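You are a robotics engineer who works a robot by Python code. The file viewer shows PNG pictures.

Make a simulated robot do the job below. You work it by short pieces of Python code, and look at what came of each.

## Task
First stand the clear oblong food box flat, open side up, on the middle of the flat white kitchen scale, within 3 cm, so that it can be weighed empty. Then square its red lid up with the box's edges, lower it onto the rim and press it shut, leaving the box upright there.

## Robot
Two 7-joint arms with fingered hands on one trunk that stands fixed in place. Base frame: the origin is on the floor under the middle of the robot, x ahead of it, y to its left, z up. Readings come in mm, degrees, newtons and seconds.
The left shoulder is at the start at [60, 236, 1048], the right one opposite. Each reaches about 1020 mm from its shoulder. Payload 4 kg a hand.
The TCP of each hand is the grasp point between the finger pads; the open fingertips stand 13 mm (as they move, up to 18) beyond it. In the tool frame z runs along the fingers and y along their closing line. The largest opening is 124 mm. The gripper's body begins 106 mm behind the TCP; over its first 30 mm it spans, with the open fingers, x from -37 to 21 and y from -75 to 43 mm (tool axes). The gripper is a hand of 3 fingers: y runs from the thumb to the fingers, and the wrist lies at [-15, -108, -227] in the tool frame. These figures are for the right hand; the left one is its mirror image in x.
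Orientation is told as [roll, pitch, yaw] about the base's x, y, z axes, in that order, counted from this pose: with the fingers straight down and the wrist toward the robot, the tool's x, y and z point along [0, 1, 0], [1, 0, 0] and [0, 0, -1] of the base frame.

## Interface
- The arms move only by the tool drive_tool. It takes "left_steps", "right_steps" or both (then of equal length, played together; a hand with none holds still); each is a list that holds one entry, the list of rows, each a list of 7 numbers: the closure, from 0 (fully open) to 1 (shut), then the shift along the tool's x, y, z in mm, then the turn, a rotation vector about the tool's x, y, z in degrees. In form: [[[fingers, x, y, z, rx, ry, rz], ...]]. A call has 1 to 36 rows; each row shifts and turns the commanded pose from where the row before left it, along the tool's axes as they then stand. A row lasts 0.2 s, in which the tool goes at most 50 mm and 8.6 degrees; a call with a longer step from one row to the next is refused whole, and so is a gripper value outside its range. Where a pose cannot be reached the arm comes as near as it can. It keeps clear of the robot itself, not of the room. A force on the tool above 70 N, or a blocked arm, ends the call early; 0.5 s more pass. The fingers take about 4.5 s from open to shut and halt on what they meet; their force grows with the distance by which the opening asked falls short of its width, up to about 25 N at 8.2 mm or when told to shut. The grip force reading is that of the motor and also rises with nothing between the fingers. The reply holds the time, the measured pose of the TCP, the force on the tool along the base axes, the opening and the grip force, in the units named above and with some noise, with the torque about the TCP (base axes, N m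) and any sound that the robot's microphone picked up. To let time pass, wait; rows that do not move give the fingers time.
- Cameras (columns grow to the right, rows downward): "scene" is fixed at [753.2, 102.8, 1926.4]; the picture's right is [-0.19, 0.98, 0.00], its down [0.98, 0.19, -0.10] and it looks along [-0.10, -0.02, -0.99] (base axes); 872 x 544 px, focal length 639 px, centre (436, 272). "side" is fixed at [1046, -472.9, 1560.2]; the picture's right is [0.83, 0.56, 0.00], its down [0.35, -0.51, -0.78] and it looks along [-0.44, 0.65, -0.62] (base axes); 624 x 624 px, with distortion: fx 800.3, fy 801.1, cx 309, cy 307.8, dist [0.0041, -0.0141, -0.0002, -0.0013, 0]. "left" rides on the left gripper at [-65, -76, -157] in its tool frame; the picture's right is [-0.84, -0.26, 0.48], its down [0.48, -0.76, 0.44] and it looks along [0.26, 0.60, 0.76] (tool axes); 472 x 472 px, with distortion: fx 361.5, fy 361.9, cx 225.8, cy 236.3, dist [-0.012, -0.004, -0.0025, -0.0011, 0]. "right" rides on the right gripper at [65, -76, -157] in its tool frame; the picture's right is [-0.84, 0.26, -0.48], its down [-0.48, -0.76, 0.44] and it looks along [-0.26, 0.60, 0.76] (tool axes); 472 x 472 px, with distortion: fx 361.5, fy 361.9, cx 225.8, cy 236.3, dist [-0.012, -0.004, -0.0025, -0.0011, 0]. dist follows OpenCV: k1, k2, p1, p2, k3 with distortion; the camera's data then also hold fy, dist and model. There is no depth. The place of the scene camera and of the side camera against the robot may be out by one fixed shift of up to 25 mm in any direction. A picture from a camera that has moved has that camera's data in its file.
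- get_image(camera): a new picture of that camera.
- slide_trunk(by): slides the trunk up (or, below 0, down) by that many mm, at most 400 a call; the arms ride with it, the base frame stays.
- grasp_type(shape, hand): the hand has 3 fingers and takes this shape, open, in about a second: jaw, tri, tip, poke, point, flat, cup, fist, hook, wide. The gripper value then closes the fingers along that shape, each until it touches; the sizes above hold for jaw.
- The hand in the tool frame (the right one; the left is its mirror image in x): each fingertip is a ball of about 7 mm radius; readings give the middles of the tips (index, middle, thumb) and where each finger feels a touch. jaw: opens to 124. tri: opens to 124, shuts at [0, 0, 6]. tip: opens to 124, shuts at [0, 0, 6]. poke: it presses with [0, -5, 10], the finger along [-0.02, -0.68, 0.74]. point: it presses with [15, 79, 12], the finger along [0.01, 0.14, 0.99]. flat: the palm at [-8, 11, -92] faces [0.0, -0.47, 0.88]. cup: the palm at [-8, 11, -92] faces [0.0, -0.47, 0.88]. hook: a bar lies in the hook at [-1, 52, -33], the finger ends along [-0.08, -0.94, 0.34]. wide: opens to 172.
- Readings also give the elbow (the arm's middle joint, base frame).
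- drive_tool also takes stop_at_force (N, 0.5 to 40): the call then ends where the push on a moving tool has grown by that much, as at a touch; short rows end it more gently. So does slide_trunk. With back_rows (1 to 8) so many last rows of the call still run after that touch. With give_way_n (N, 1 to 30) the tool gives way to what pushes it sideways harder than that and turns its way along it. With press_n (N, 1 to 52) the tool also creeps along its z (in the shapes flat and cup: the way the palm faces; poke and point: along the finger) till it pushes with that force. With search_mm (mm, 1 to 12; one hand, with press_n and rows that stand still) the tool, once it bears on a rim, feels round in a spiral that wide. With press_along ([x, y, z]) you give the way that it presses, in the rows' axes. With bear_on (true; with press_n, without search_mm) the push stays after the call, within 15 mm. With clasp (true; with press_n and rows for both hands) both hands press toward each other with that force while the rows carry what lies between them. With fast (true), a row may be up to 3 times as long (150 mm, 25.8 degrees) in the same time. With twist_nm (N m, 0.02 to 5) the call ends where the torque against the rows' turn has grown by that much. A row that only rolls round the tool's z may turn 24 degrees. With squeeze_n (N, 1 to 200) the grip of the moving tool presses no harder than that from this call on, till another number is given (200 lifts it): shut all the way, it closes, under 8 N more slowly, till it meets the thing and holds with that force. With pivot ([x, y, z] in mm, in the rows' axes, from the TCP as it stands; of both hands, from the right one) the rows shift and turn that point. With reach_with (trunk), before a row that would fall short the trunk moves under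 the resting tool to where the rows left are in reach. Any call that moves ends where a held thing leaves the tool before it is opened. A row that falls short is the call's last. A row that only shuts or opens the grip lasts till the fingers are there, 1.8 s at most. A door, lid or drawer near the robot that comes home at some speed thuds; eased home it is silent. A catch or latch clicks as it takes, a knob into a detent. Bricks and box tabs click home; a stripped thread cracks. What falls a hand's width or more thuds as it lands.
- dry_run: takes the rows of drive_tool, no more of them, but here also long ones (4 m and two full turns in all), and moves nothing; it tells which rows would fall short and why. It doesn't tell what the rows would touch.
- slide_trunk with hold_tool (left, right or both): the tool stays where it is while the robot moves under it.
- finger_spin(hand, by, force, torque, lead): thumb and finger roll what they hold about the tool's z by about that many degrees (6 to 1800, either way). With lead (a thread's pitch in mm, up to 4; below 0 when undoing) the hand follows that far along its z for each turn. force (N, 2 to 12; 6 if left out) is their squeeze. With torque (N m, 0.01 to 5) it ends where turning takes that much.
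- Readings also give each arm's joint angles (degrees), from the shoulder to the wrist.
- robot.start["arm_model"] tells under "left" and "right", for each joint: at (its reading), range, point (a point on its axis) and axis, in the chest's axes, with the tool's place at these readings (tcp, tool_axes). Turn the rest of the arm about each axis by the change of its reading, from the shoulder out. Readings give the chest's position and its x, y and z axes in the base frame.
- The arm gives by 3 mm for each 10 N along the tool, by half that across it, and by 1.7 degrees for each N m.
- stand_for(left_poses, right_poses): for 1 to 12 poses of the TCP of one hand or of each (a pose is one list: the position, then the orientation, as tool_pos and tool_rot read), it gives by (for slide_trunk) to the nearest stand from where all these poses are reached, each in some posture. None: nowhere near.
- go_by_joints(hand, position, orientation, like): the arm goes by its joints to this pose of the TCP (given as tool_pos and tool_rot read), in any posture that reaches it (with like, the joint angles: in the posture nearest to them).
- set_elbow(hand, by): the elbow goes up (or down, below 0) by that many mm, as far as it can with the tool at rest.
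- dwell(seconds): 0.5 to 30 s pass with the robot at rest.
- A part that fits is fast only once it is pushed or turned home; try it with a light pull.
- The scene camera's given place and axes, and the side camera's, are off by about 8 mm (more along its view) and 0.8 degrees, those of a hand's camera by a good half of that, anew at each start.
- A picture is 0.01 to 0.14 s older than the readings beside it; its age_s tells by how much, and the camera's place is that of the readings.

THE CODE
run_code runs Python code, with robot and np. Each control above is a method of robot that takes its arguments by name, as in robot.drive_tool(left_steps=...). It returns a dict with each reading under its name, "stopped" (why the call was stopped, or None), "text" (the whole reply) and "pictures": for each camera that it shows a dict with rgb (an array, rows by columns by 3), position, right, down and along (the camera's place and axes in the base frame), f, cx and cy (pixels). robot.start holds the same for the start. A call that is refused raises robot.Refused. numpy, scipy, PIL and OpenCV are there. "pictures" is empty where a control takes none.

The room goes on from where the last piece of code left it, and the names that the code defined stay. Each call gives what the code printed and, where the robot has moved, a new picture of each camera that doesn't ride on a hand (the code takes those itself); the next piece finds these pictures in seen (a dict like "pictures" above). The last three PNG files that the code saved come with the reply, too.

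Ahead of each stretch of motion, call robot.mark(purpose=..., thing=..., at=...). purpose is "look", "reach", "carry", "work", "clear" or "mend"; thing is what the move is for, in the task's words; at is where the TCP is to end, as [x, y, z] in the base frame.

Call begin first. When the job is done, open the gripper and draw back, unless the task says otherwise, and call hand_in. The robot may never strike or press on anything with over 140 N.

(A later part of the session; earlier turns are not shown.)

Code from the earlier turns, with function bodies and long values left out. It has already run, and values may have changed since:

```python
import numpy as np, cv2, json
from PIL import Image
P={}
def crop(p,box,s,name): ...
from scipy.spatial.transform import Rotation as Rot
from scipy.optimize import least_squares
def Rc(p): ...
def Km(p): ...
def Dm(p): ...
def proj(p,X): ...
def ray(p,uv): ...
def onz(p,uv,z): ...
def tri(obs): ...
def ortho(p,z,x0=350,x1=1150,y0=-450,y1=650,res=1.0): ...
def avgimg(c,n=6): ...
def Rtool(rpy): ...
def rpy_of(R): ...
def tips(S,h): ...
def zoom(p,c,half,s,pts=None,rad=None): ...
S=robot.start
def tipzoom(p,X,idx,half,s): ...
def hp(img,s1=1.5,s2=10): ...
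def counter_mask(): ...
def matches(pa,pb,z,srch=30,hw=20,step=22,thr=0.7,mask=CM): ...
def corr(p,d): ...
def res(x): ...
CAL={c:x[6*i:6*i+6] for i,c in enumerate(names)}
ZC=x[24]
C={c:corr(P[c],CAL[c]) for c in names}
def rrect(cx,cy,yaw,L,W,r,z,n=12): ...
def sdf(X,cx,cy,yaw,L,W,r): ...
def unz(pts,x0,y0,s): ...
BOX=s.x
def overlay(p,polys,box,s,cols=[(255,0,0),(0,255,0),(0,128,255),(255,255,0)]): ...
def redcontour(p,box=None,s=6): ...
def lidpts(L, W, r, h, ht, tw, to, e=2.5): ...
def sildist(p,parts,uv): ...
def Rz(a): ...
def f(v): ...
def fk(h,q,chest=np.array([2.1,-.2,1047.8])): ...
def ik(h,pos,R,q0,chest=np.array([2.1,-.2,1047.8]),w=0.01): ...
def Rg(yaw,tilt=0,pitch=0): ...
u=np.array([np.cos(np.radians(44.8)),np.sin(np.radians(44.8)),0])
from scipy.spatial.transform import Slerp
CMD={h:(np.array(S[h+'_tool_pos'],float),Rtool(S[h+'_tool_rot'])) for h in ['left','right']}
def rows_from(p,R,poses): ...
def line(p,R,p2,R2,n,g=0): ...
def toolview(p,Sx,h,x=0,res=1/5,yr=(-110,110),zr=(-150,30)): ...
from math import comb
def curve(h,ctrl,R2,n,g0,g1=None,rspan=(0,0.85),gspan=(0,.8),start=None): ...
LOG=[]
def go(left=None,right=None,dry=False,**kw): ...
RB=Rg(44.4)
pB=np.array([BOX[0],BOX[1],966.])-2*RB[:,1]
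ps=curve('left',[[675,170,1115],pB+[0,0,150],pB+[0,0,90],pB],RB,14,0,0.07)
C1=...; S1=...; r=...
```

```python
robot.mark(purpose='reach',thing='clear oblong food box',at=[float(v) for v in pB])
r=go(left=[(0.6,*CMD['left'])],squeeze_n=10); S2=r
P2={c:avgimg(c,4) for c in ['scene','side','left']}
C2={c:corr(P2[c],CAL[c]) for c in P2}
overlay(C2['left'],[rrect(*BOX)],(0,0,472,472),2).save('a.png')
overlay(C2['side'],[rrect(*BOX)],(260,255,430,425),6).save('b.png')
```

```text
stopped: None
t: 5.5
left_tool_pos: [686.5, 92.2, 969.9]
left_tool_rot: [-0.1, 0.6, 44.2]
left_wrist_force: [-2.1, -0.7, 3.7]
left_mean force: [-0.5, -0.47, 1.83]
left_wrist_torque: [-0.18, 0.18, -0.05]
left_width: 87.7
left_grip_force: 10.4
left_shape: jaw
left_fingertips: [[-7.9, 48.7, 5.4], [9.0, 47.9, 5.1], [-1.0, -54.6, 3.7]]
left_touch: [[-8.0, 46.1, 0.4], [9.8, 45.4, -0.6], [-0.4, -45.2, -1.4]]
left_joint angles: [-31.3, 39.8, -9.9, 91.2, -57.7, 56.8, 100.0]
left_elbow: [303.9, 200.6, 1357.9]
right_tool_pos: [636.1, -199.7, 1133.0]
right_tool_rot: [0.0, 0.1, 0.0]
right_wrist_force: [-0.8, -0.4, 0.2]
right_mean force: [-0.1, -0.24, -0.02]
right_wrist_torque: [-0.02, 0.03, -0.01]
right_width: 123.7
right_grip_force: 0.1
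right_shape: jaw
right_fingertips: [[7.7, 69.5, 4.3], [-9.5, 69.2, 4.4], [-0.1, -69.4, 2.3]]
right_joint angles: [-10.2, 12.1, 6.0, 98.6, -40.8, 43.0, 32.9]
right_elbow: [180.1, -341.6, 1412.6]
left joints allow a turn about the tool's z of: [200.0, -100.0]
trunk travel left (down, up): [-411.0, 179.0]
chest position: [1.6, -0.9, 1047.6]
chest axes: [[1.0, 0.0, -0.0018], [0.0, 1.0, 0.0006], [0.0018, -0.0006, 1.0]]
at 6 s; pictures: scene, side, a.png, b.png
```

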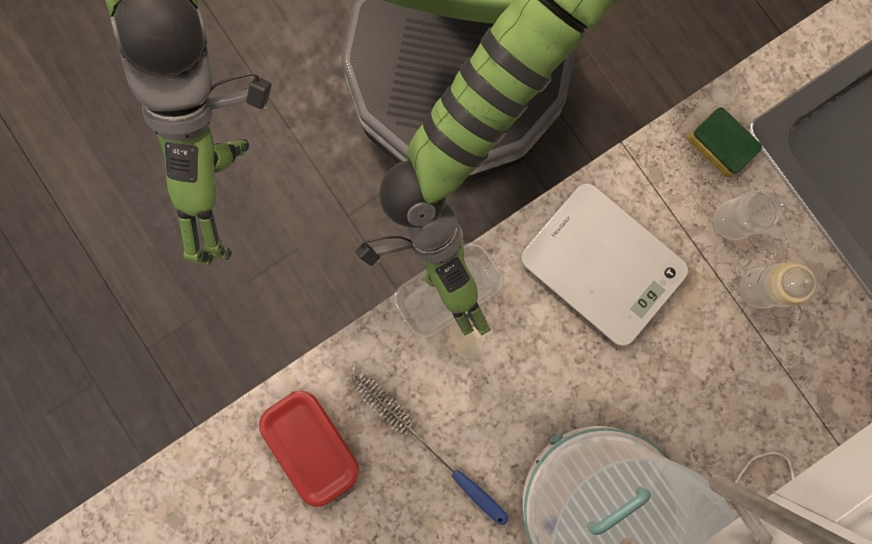

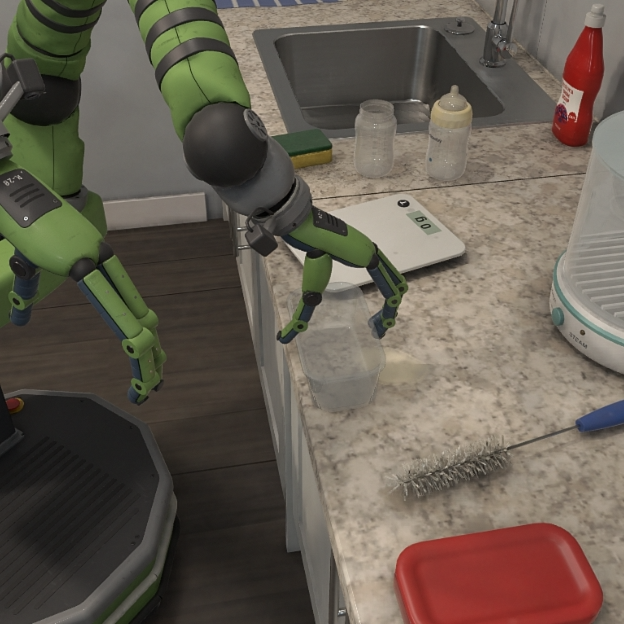

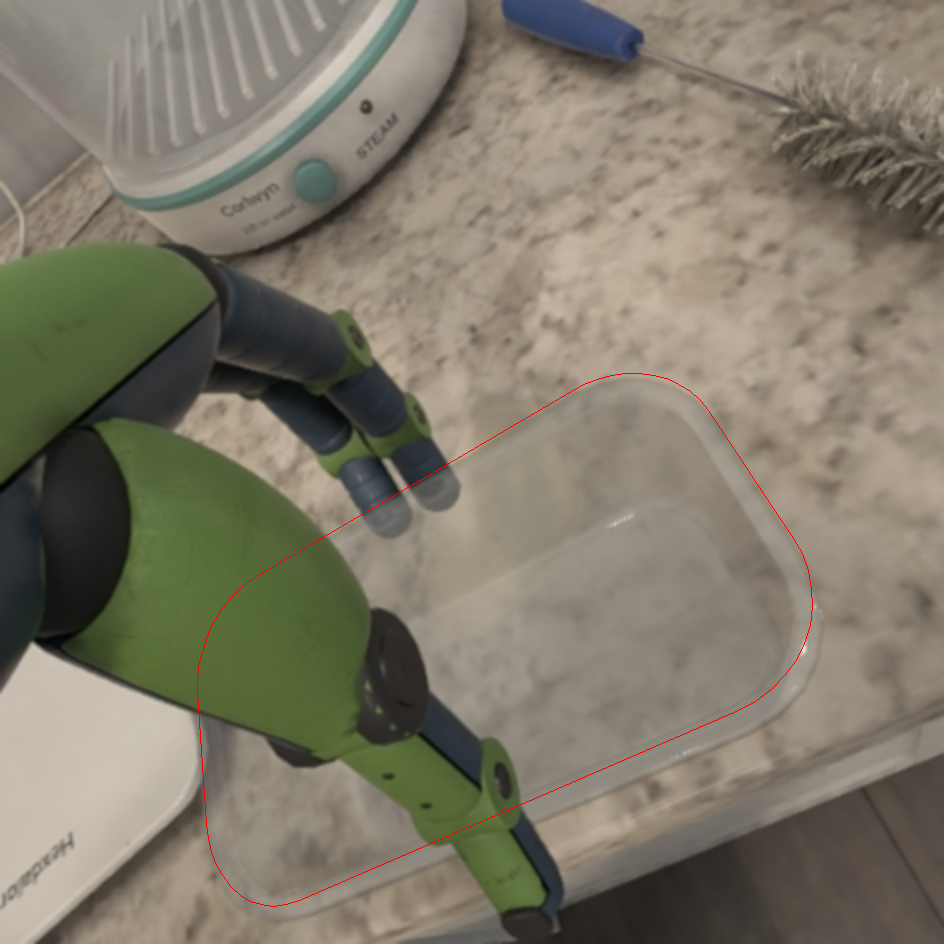

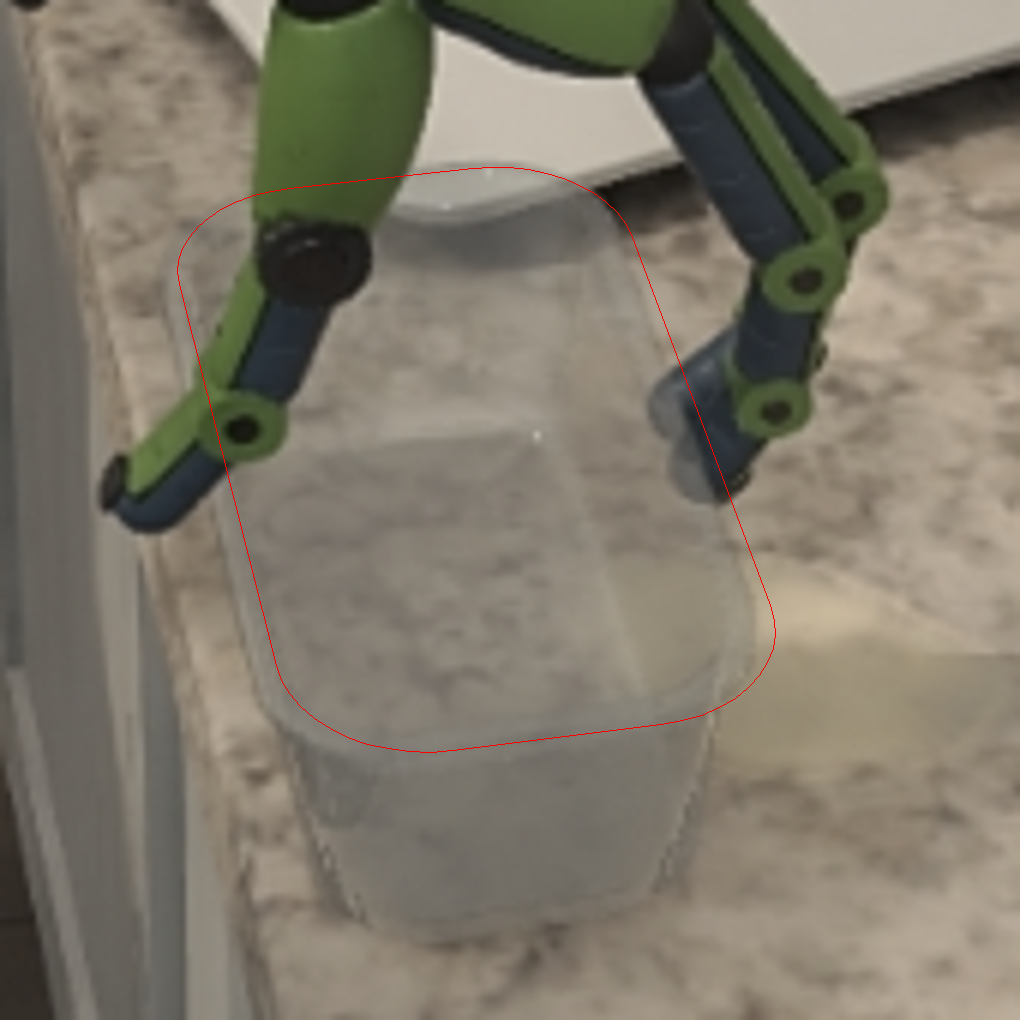

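```python
Image.fromarray(toolview(C2['side'],S2,'left',res=1/4,zr=(-130,80))).save('c.png')
robot.mark(purpose='carry',thing='clear oblong food box',at=[596.5,325.7,990.])
p,R=CMD['left']
r=go(left=[(0.6,p+[0,0,d],R) for d in (3,7,12,18)]); S3=r
P3={c:avgimg(c,4) for c in ['scene','side','left']}
C3={c:corr(P3[c],CAL[c]) for c in P3}
overlay(C3['left'],[],(0,0,472,472),2).save('a.png')
overlay(C3['side'],[],(260,245,430,415),6).save('b.png')
```

```text
stopped: stopped in row 4 (left hand): the held thing left the tool; the commanded pose is now the measured one
t: 7.1
left_tool_pos: [686.2, 93.9, 984.7]
left_tool_rot: [0.0, 0.1, 44.3]
left_wrist_force: [1.0, 0.3, 0.0]
left_wrist_torque: [-0.03, -0.01, -0.01]
left_width: 66.3
left_grip_force: 10.0
left_shape: jaw
left_fingertips: [[-6.6, 35.0, 5.3], [9.3, 38.9, 4.5], [0.3, -37.7, 8.1]]
left_joint angles: [-31.7, 38.7, -9.8, 90.4, -57.2, 58.4, 98.7]
left_elbow: [301.0, 201.4, 1369.3]
right_tool_pos: [636.2, -199.5, 1133.1]
right_tool_rot: [0.0, 0.1, 0.0]
right_wrist_force: [-1.5, -0.7, -0.4]
right_wrist_torque: [0.0, -0.03, 0.01]
right_width: 123.7
right_grip_force: 0.1
right_shape: jaw
right_fingertips: [[7.7, 69.5, 4.3], [-9.5, 69.2, 4.4], [-0.1, -69.4, 2.3]]
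right_joint angles: [-10.2, 12.1, 6.0, 98.6, -40.8, 43.0, 32.9]
right_elbow: [180.1, -341.6, 1412.6]
left joints allow a turn about the tool's z of: [200.0, -90.0]
trunk travel left (down, up): [-411.0, 179.0]
chest position: [2.0, -0.8, 1047.6]
chest axes: [[1.0, 0.0, -0.0021], [0.0, 1.0, 0.0005], [0.0021, -0.0005, 1.0]]
stopped in row 4 (left hand): the held thing left the tool; the commanded pose is now the measured one
at 8 s; pictures: scene, side, c.png, a.png, b.png
```

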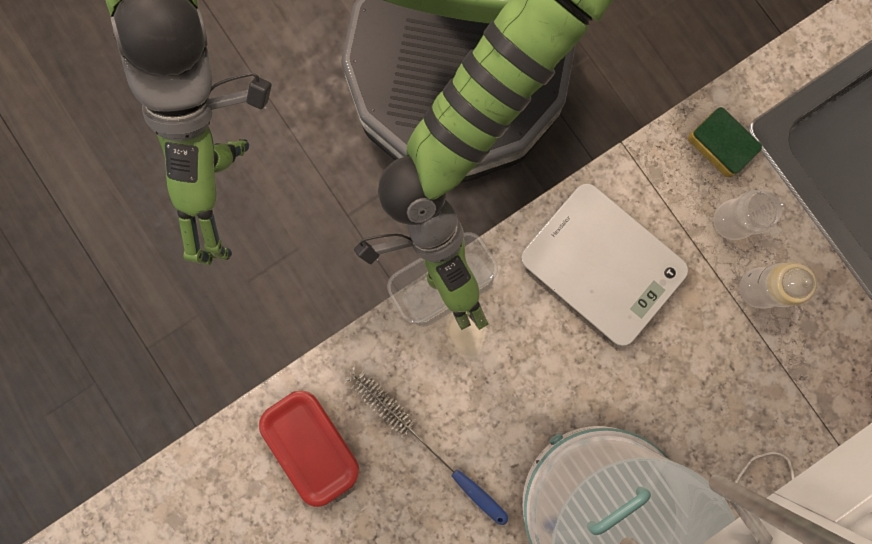

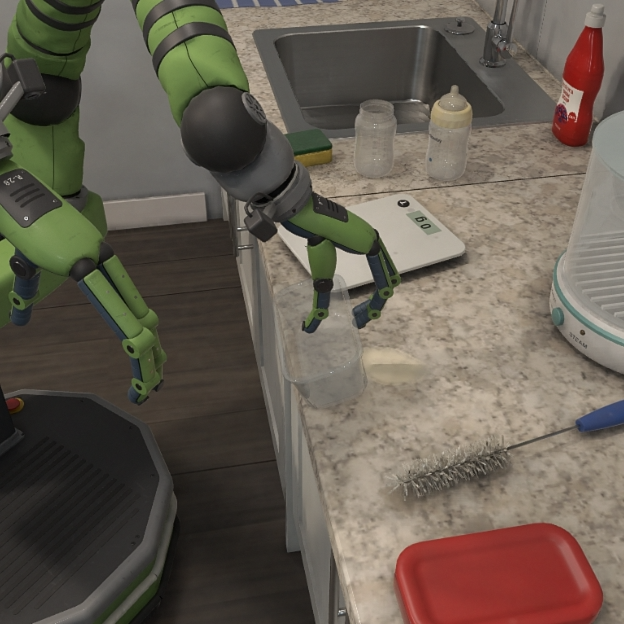

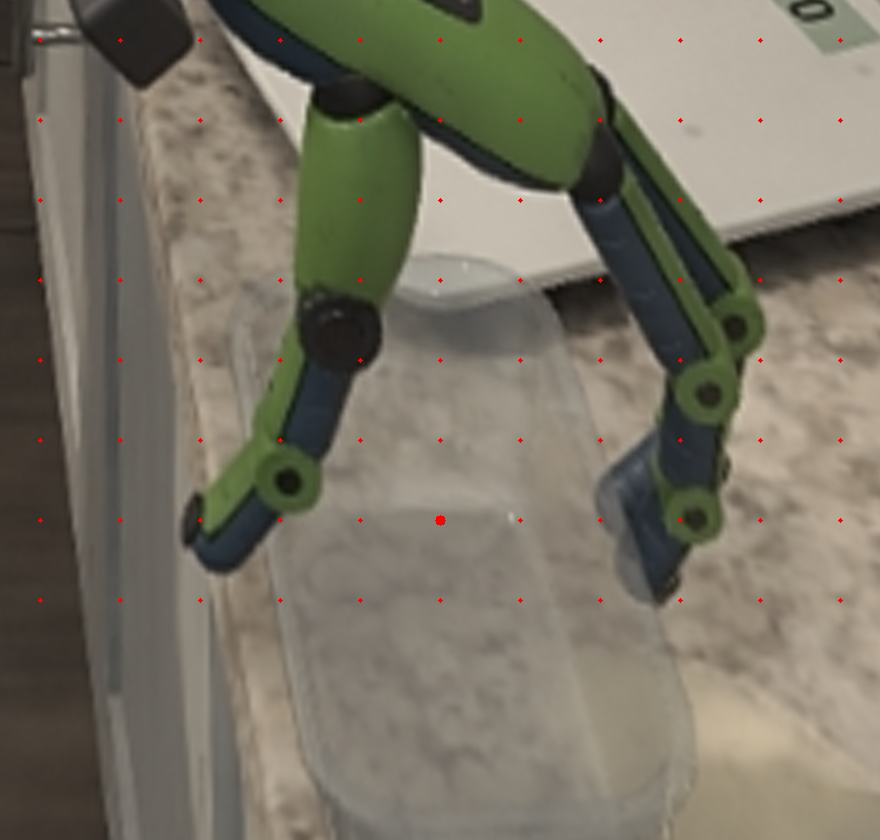

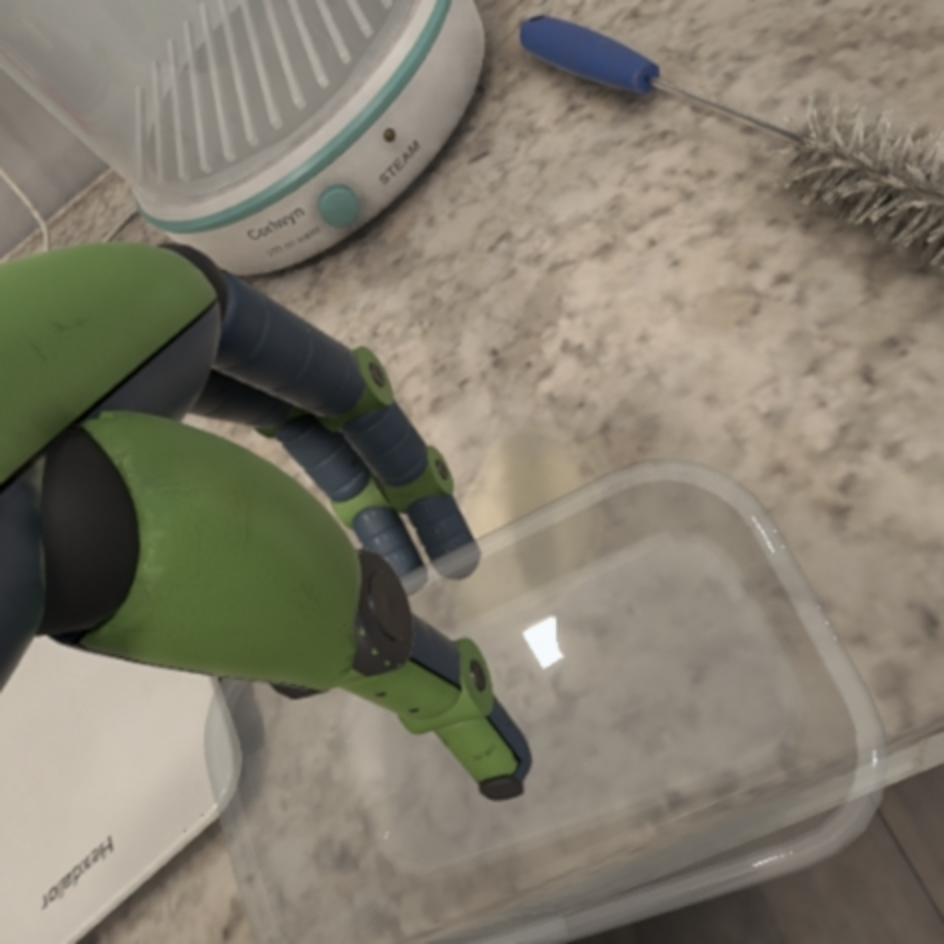

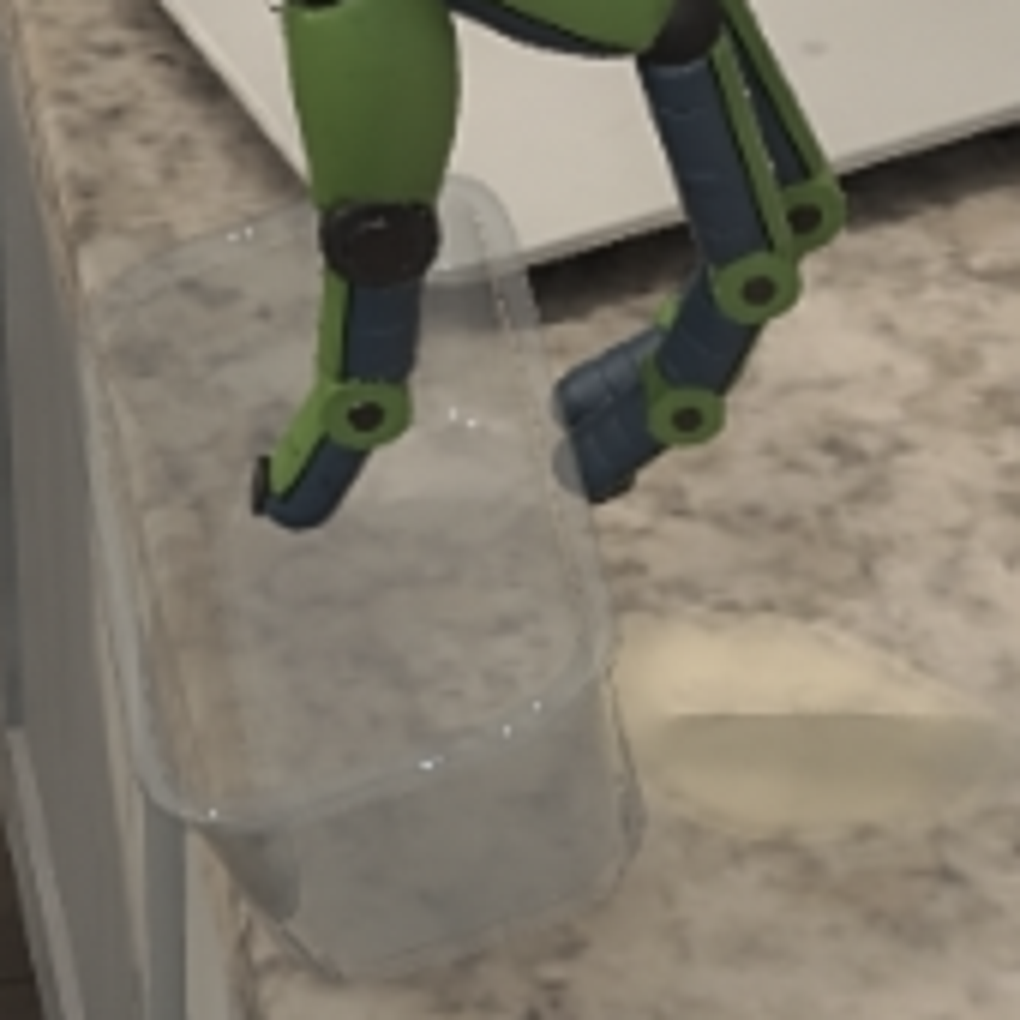

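```python
def state():
    r=robot.dry_run(left_steps=[[[0.6,0,0,0,0,0,0]]]); return r
print(state()['text'])
def rimpts(L=162,W=90,r=26.5,t=3.): return np.vstack([rrect(0,0,0,L,W,r,0),rrect(0,0,0,L,W,r,-t)])
def pose(v): return np.array(v[:3]),Rz(v[3])@Rot.from_euler('xy',v[4:6],degrees=True).as_matrix()
ol=unz([(520,518),(600,480),(660,460),(720,470),(770,520),(830,620),(875,720),(885,780),(865,835),(800,868),(700,900),(600,932)],0,0,2)
od=unz([(85,320),(130,265),(220,230),(450,173),(500,200),(530,290),(600,540),(615,630),(130,720),(145,790)],260,245,6)
def f(v):
    p,R=pose(v); X=[rimpts()@R.T+p]
    return np.r_[sildist(C3['left'],X,ol),sildist(C3['side'],X,od)]
s=least_squares(f,[675,80,975,-45,15,0]);print(s.x.round(1),f(s.x).round(1))
p,R=pose(s.x); X=rrect(0,0,0,162,90,26.5,0)@R.T+p; Xb=rrect(0,0,0,138,66,16,-60)@R.T+p
T=(X-S3['left_tool_pos'])@Rtool(S3['left_tool_rot']);print('rim in tool',T[T[:,1].argmin()],T[T[:,1].argmax()])
T=(Xb-S3['left_tool_pos'])@Rtool(S3['left_tool_rot']);print('base in tool',T[T[:,1].argmin()],T[T[:,1].argmax()])
P3b={c:avgimg(c,2) for c in ['scene','side','left']}
overlay(corr(P3b['left'],CAL['left']),[X,Xb],(0,0,472,472),2).save('a.png')
overlay(corr(P3b['side'],CAL['side']),[X,Xb],(260,245,430,415),6).save('b.png')
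overlay(corr(P3b['scene'],CAL['scene']),[X,Xb],(370,215,520,355),6).save('c.png')
e=onz(C['scene'],unz([(0,548),(815,2)],380,225,7),ZC);print('edge in tool',(e-S3['left_tool_pos'])@Rtool(S3['left_tool_rot']))
```

```text
every row is in reach
left fingertips at the last pose, as now bent (base frame): [[708.0, 106.0, 981.0], [699.0, 120.0, 981.0], [666.0, 75.0, 976.0]]
[ 6.678e+02  7.930e+01  9.783e+02 -4.900e+01  1.610e+01 -2.000e-01] [-0.3 -0.7 -0.1  0.7 -1.7  0.6 -1.9  1.   2.9 -1.9 -0.2  1.4 -1.3 -0.1
 -0.2  1.1  0.7  0.4  1.6  0.8 -2.8 -1.1]
rim in tool [-49.52398721 -69.64651413  18.82315962] [54.36359195 22.93867863 -6.0032976 ]
base in tool [-49.82927064 -41.32383233  73.0816382 ] [52.3777417  28.08174481 54.95451789]
edge in tool [[-100.91483135  -45.72307804   73.9904665 ]
 [ 123.84121204  -48.11361431   73.99463877]]
at 8 s; pictures: scene, side, a.png, b.png, c.png
```

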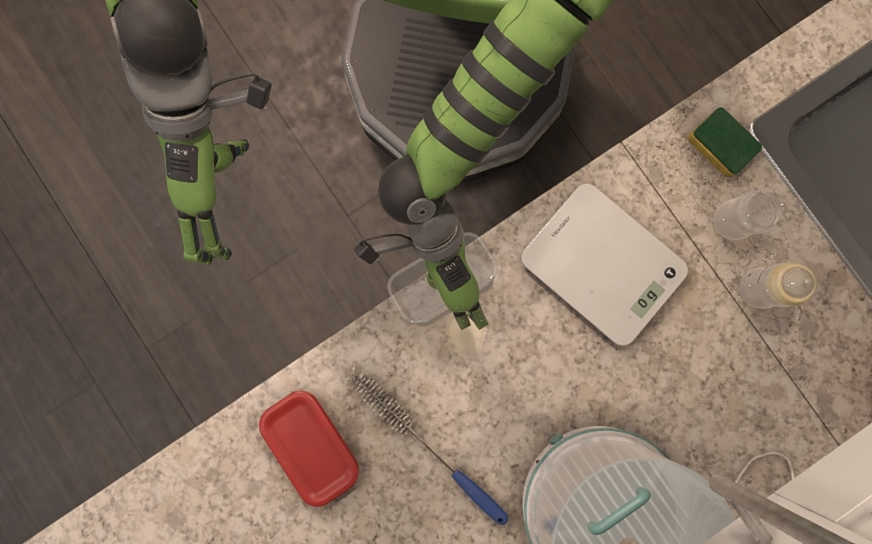

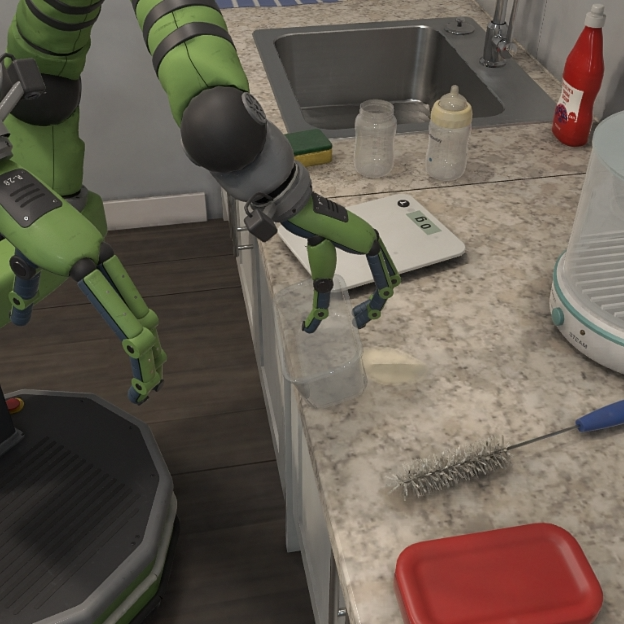

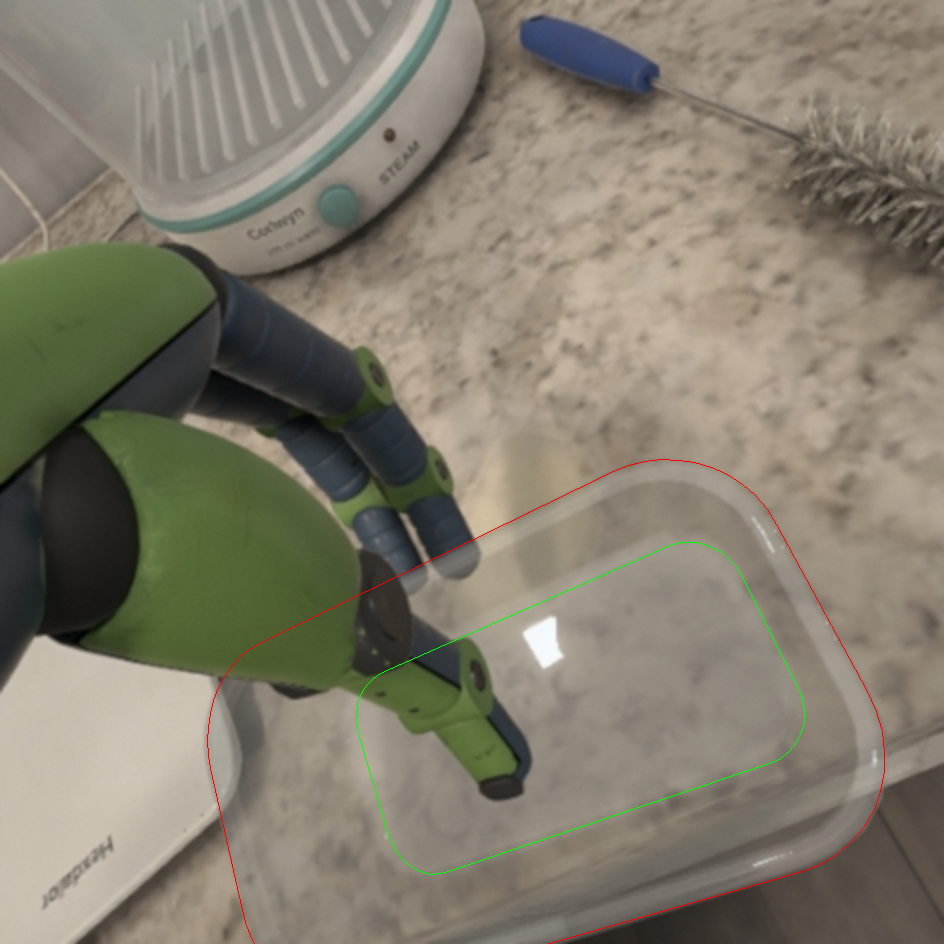

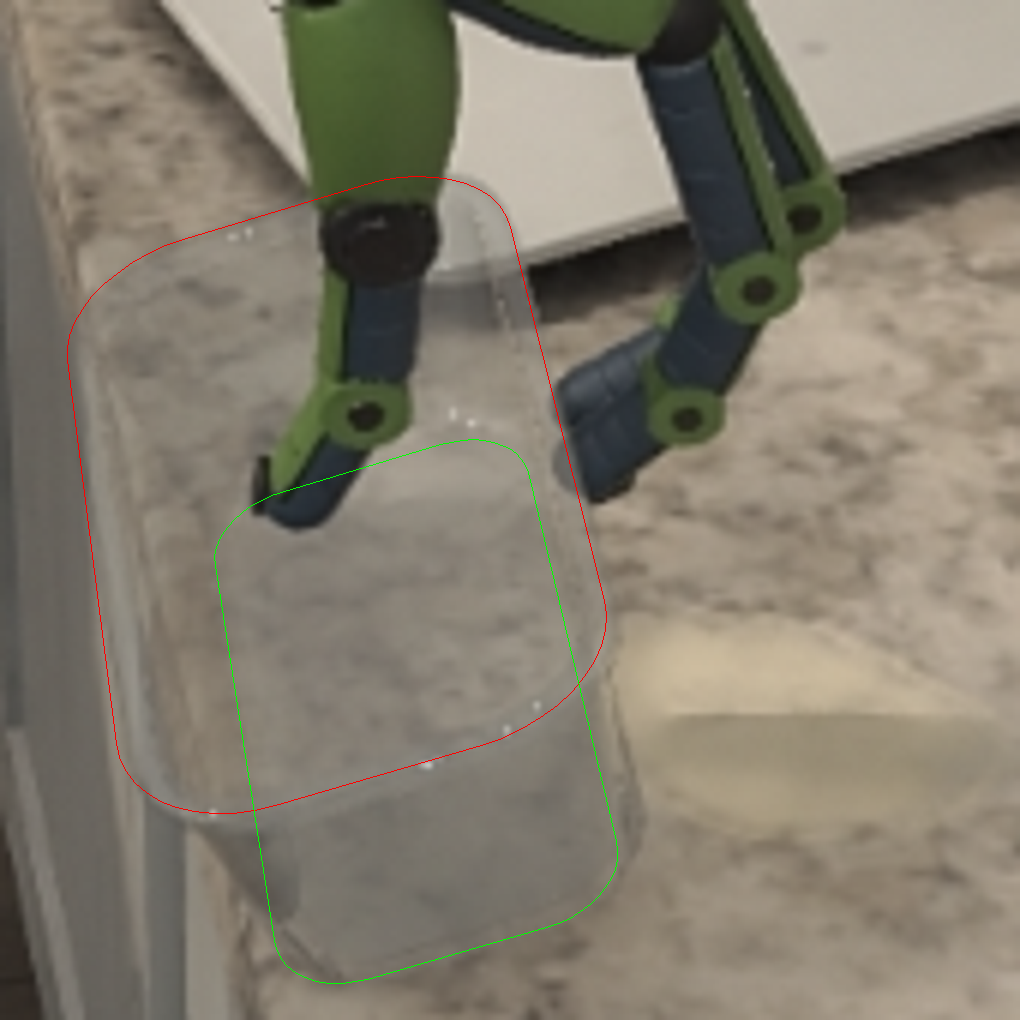

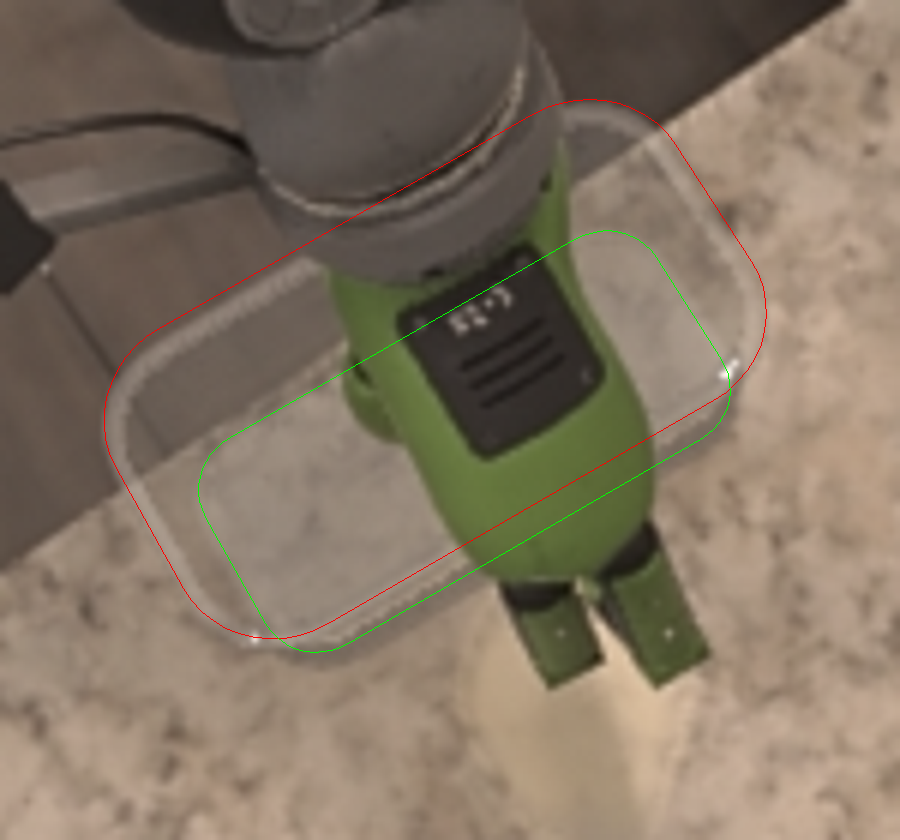

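```python
p,R=CMD['left']; R=Rg(44.4); yv=R[:,1]
tgt=p+35*yv+[0,0,-5]
robot.mark(purpose='mend',thing='clear oblong food box',at=[float(v) for v in tgt])
r=go(left=line(p,R,tgt,R,8,0.6)); S4=r
P4={c:avgimg(c,4) for c in ['scene','side','left']}
C4={c:corr(P4[c],CAL[c]) for c in P4}
overlay(C4['left'],[rrect(*BOX)],(0,0,472,472),2).save('a.png')
overlay(C4['scene'],[rrect(*BOX)],(370,215,520,355),6).save('b.png')
Image.fromarray(np.hstack([toolview(C1['side'],S1,'left',res=1/4,zr=(-130,60)),toolview(C4['side'],S4,'left',res=1/4,zr=(-130,60))])).save('c.png')
```

```text
stopped: None
t: 9.9
left_tool_pos: [710.9, 118.2, 980.2]
left_tool_rot: [0.0, 0.1, 44.3]
left_wrist_force: [-0.1, 0.2, -0.2]
left_wrist_torque: [0.02, 0.09, -0.01]
left_width: 49.9
left_grip_force: 0.1
left_shape: jaw
left_fingertips: [[-7.3, 32.2, 4.9], [8.9, 31.7, 4.8], [-0.8, -33.0, 7.4]]
left_joint angles: [-28.7, 40.1, -10.4, 87.2, -57.0, 56.8, 95.3]
left_elbow: [313.8, 207.4, 1356.5]
right_tool_pos: [636.2, -199.5, 1133.1]
right_tool_rot: [0.0, 0.1, 0.0]
right_wrist_force: [0.5, 0.4, -0.4]
right_wrist_torque: [0.01, 0.0, 0.01]
right_width: 123.7
right_grip_force: 0.0
right_shape: jaw
right_fingertips: [[7.7, 69.5, 4.3], [-9.5, 69.2, 4.4], [-0.1, -69.4, 2.3]]
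right_joint angles: [-10.2, 12.1, 6.0, 98.6, -40.8, 43.0, 32.9]
right_elbow: [180.1, -341.6, 1412.6]
left joints allow a turn about the tool's z of: [180.0, -80.0]
trunk travel left (down, up): [-411.0, 179.0]
chest position: [2.0, -0.8, 1047.6]
chest axes: [[1.0, 0.0, -0.0021], [0.0, 1.0, 0.0005], [0.0021, -0.0005, 1.0]]
at 10 s; pictures: scene, side, a.png, b.png, c.png
```

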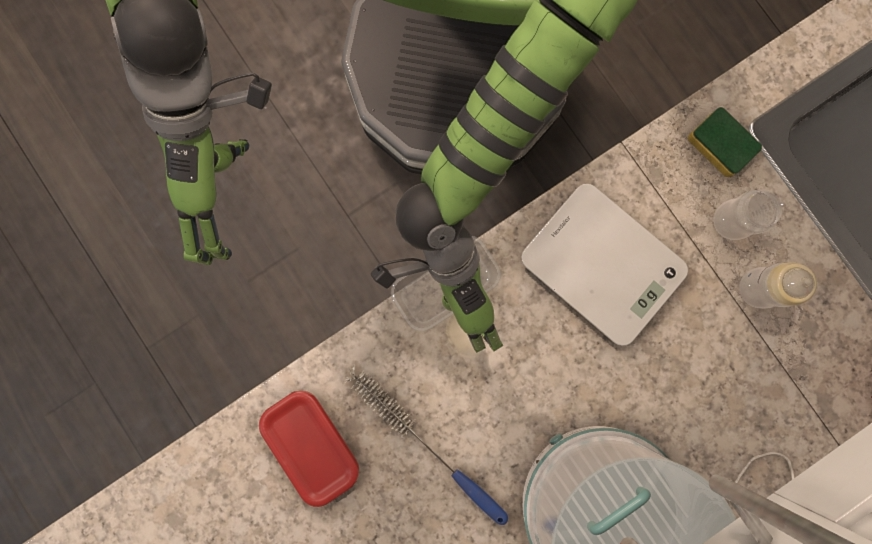

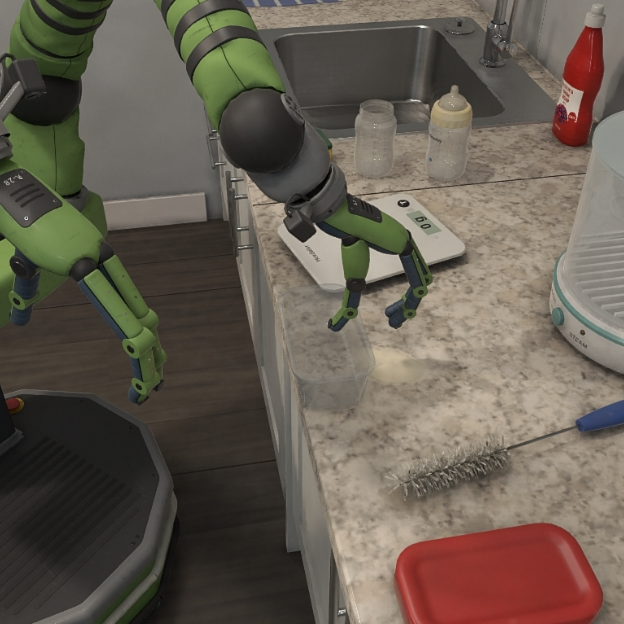

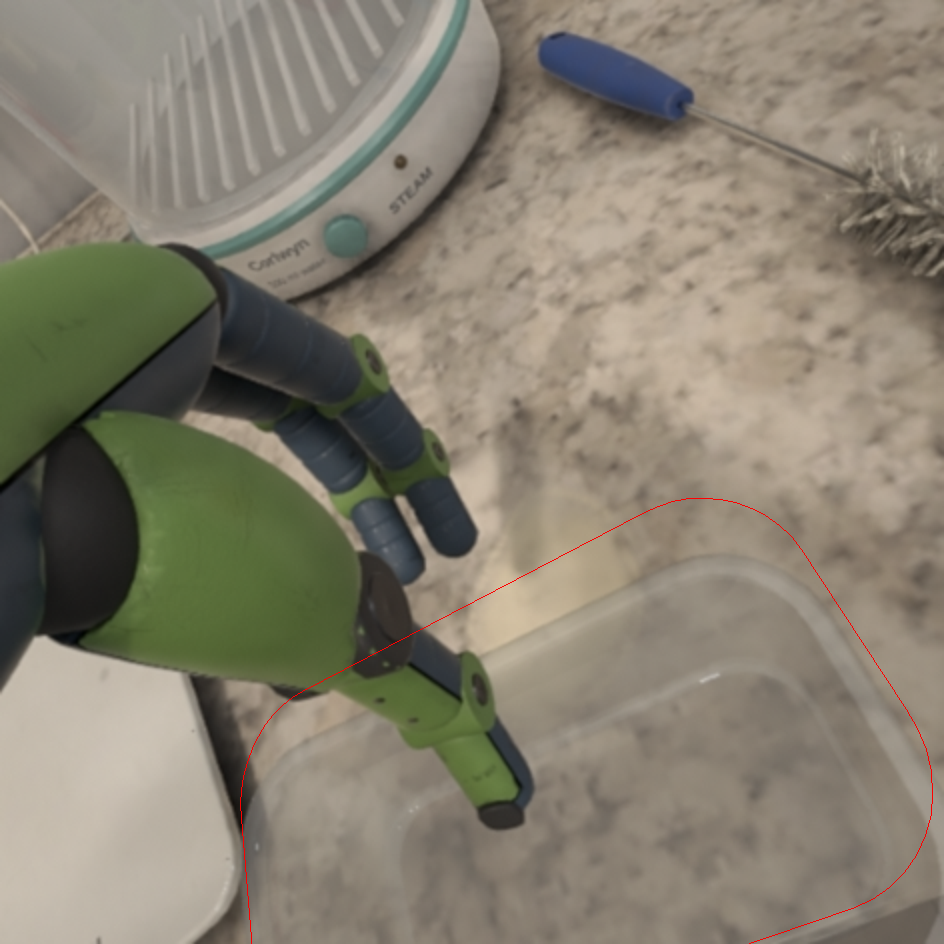

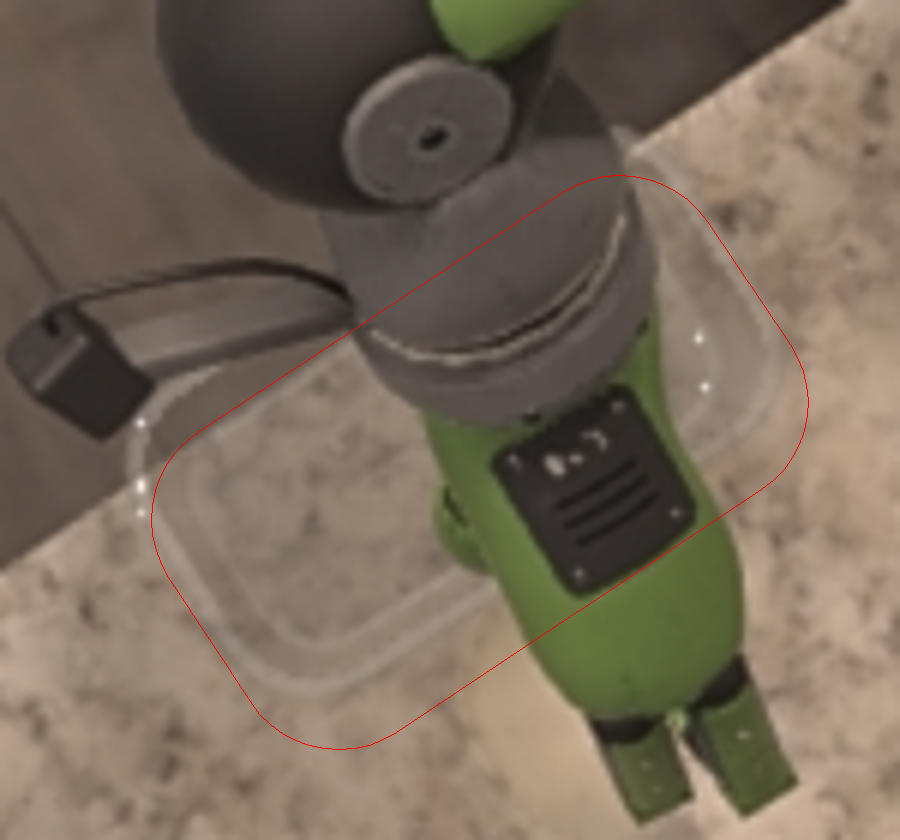

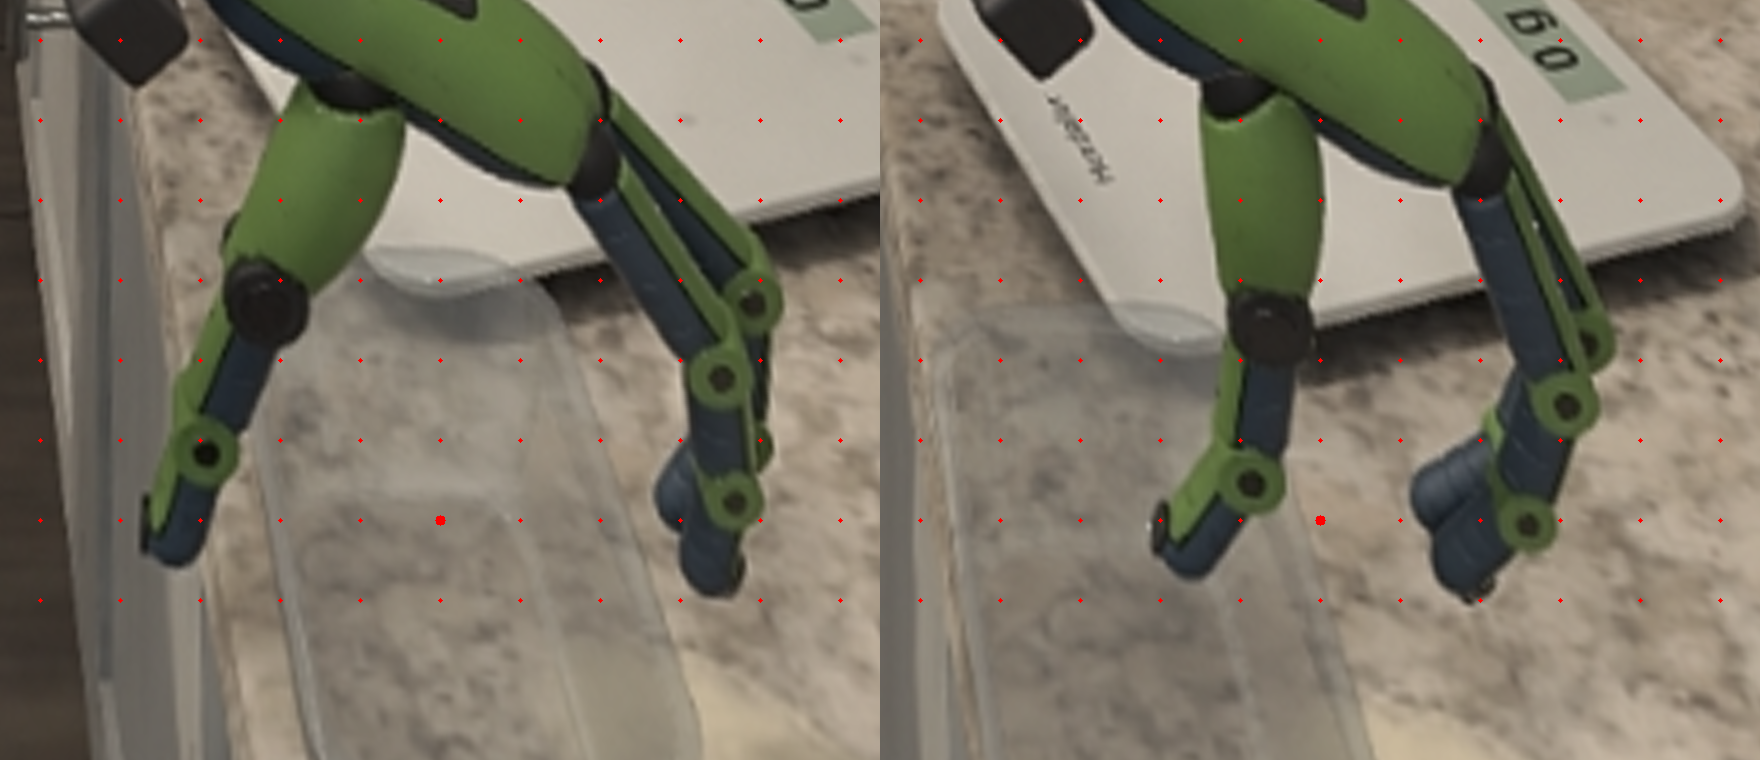

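```python
ol=unz([(490,650),(580,607),(660,568),(720,553),(780,572),(830,622),(880,700),(925,780)],0,0,2)
os_=unz([(125,460),(135,405),(175,373),(140,520),(200,610),(250,672),(310,698),(380,673),(470,618),(730,475),(775,425),(790,370),(765,300),(700,200),(660,158)],370,215,6)
def f(v):
    p,R=pose([v[0],v[1],971.5,v[2],0,0]); X=[rimpts()@R.T+p]
    return np.r_[sildist(C4['left'],X,ol)*.5,sildist(C4['scene'],X,os_)]
s=least_squares(f,[678,85,-47]);print(s.x.round(1),f(s.x).round(1)); B4=s.x
yawg=B4[2]+90
RB=Rg(yawg,0,-13); print(RB.round(2))
hv=Rz(yawg)@[1,0,0]
for nm,t in [('thumb open',[0,-69.6,2.2]),('thumb prox open',[0,-55,-37]),('finger open',[0,69,5]),('thumb load',[0,-58,3.7]),('thumb prox load',[0,-40,-28]),('finger load',[0,48.3,5.2])]:
    w=RB@np.array(t); print(nm,round(w@hv,1),round(w[2],1))
```

```text
[677.6  88.5 -48.9] [-1.5 -0.6  0.4  0.5 -0.8 -1.8 -0.6 -0.7  0.8  1.3 -0.2  1.3  0.1 -0.2
  1.   0.7  0.4  1.6  0.  -0.4 -0.7 -1.5 -1.6]
[[-0.66  0.73  0.17]
 [ 0.75  0.64  0.15]
 [ 0.    0.22 -0.97]]
thumb open -67.3 -17.8
thumb prox open -61.9 23.7
finger open 68.4 10.6
thumb load -55.7 -16.7
thumb prox load -45.3 18.3
finger load 48.2 5.8
at 10 s; pictures: none, as the robot has not moved
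```

```python
pB=np.array([B4[0],B4[1],949.])-1*hv
robot.mark(purpose='mend',thing='clear oblong food box',at=[float(v) for v in pB])
p,R=CMD['left']; top=np.r_[pB[:2],1006.]
ps=curve('left',[p+[0,0,28],top+[0,0,8],top],RB,13,0,0,rspan=(.15,1))
r=go(left=ps); S5=r
P5={c:avgimg(c,4) for c in ['scene','side','left']}
C5={c:corr(P5[c],CAL[c]) for c in P5}
rim=rrect(B4[0],B4[1],B4[2],162,90,26.5,971.5)
overlay(C5['left'],[rim],(0,0,472,472),2).save('a.png')
print((tips(r,'left')-[B4[0],B4[1],971.5])@Rz(yawg))
```

```text
stopped: None
t: 12.9
left_tool_pos: [676.2, 89.0, 1007.0]
left_tool_rot: [0.0, -12.9, 41.4]
left_wrist_force: [0.7, 0.3, 0.2]
left_wrist_torque: [-0.04, 0.0, -0.04]
left_width: 116.9
left_grip_force: 0.1
left_shape: jaw
left_fingertips: [[-9.1, 68.8, 4.4], [8.3, 68.7, 4.6], [-0.1, -70.2, 0.7]]
left_joint angles: [-40.6, 37.3, -15.0, 97.8, -70.6, 58.9, 110.6]
left_elbow: [273.2, 177.5, 1382.2]
right_tool_pos: [636.3, -199.7, 1133.0]
right_tool_rot: [0.0, 0.1, 0.0]
right_wrist_force: [1.1, -0.1, 0.5]
right_wrist_torque: [0.01, -0.01, -0.01]
right_width: 123.7
right_grip_force: 0.2
right_shape: jaw
right_fingertips: [[7.7, 69.5, 4.3], [-9.5, 69.2, 4.4], [-0.1, -69.4, 2.3]]
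right_joint angles: [-10.2, 12.1, 6.0, 98.6, -40.8, 43.0, 32.9]
right_elbow: [180.1, -341.6, 1412.6]
left joints allow a turn about the tool's z of: [240.0, -130.0]
trunk travel left (down, up): [-411.0, 179.0]
chest position: [1.9, -0.9, 1047.6]
chest axes: [[1.0, 0.0, -0.002], [0.0, 1.0, 0.0006], [0.002, -0.0006, 1.0]]
[[ 67.37844584  -7.53876168  46.57065873]
 [ 67.24366132   9.86079647  46.35338148]
 [-68.98026594   0.81904226  19.14550902]]
at 14 s; pictures: scene, side, a.png
```

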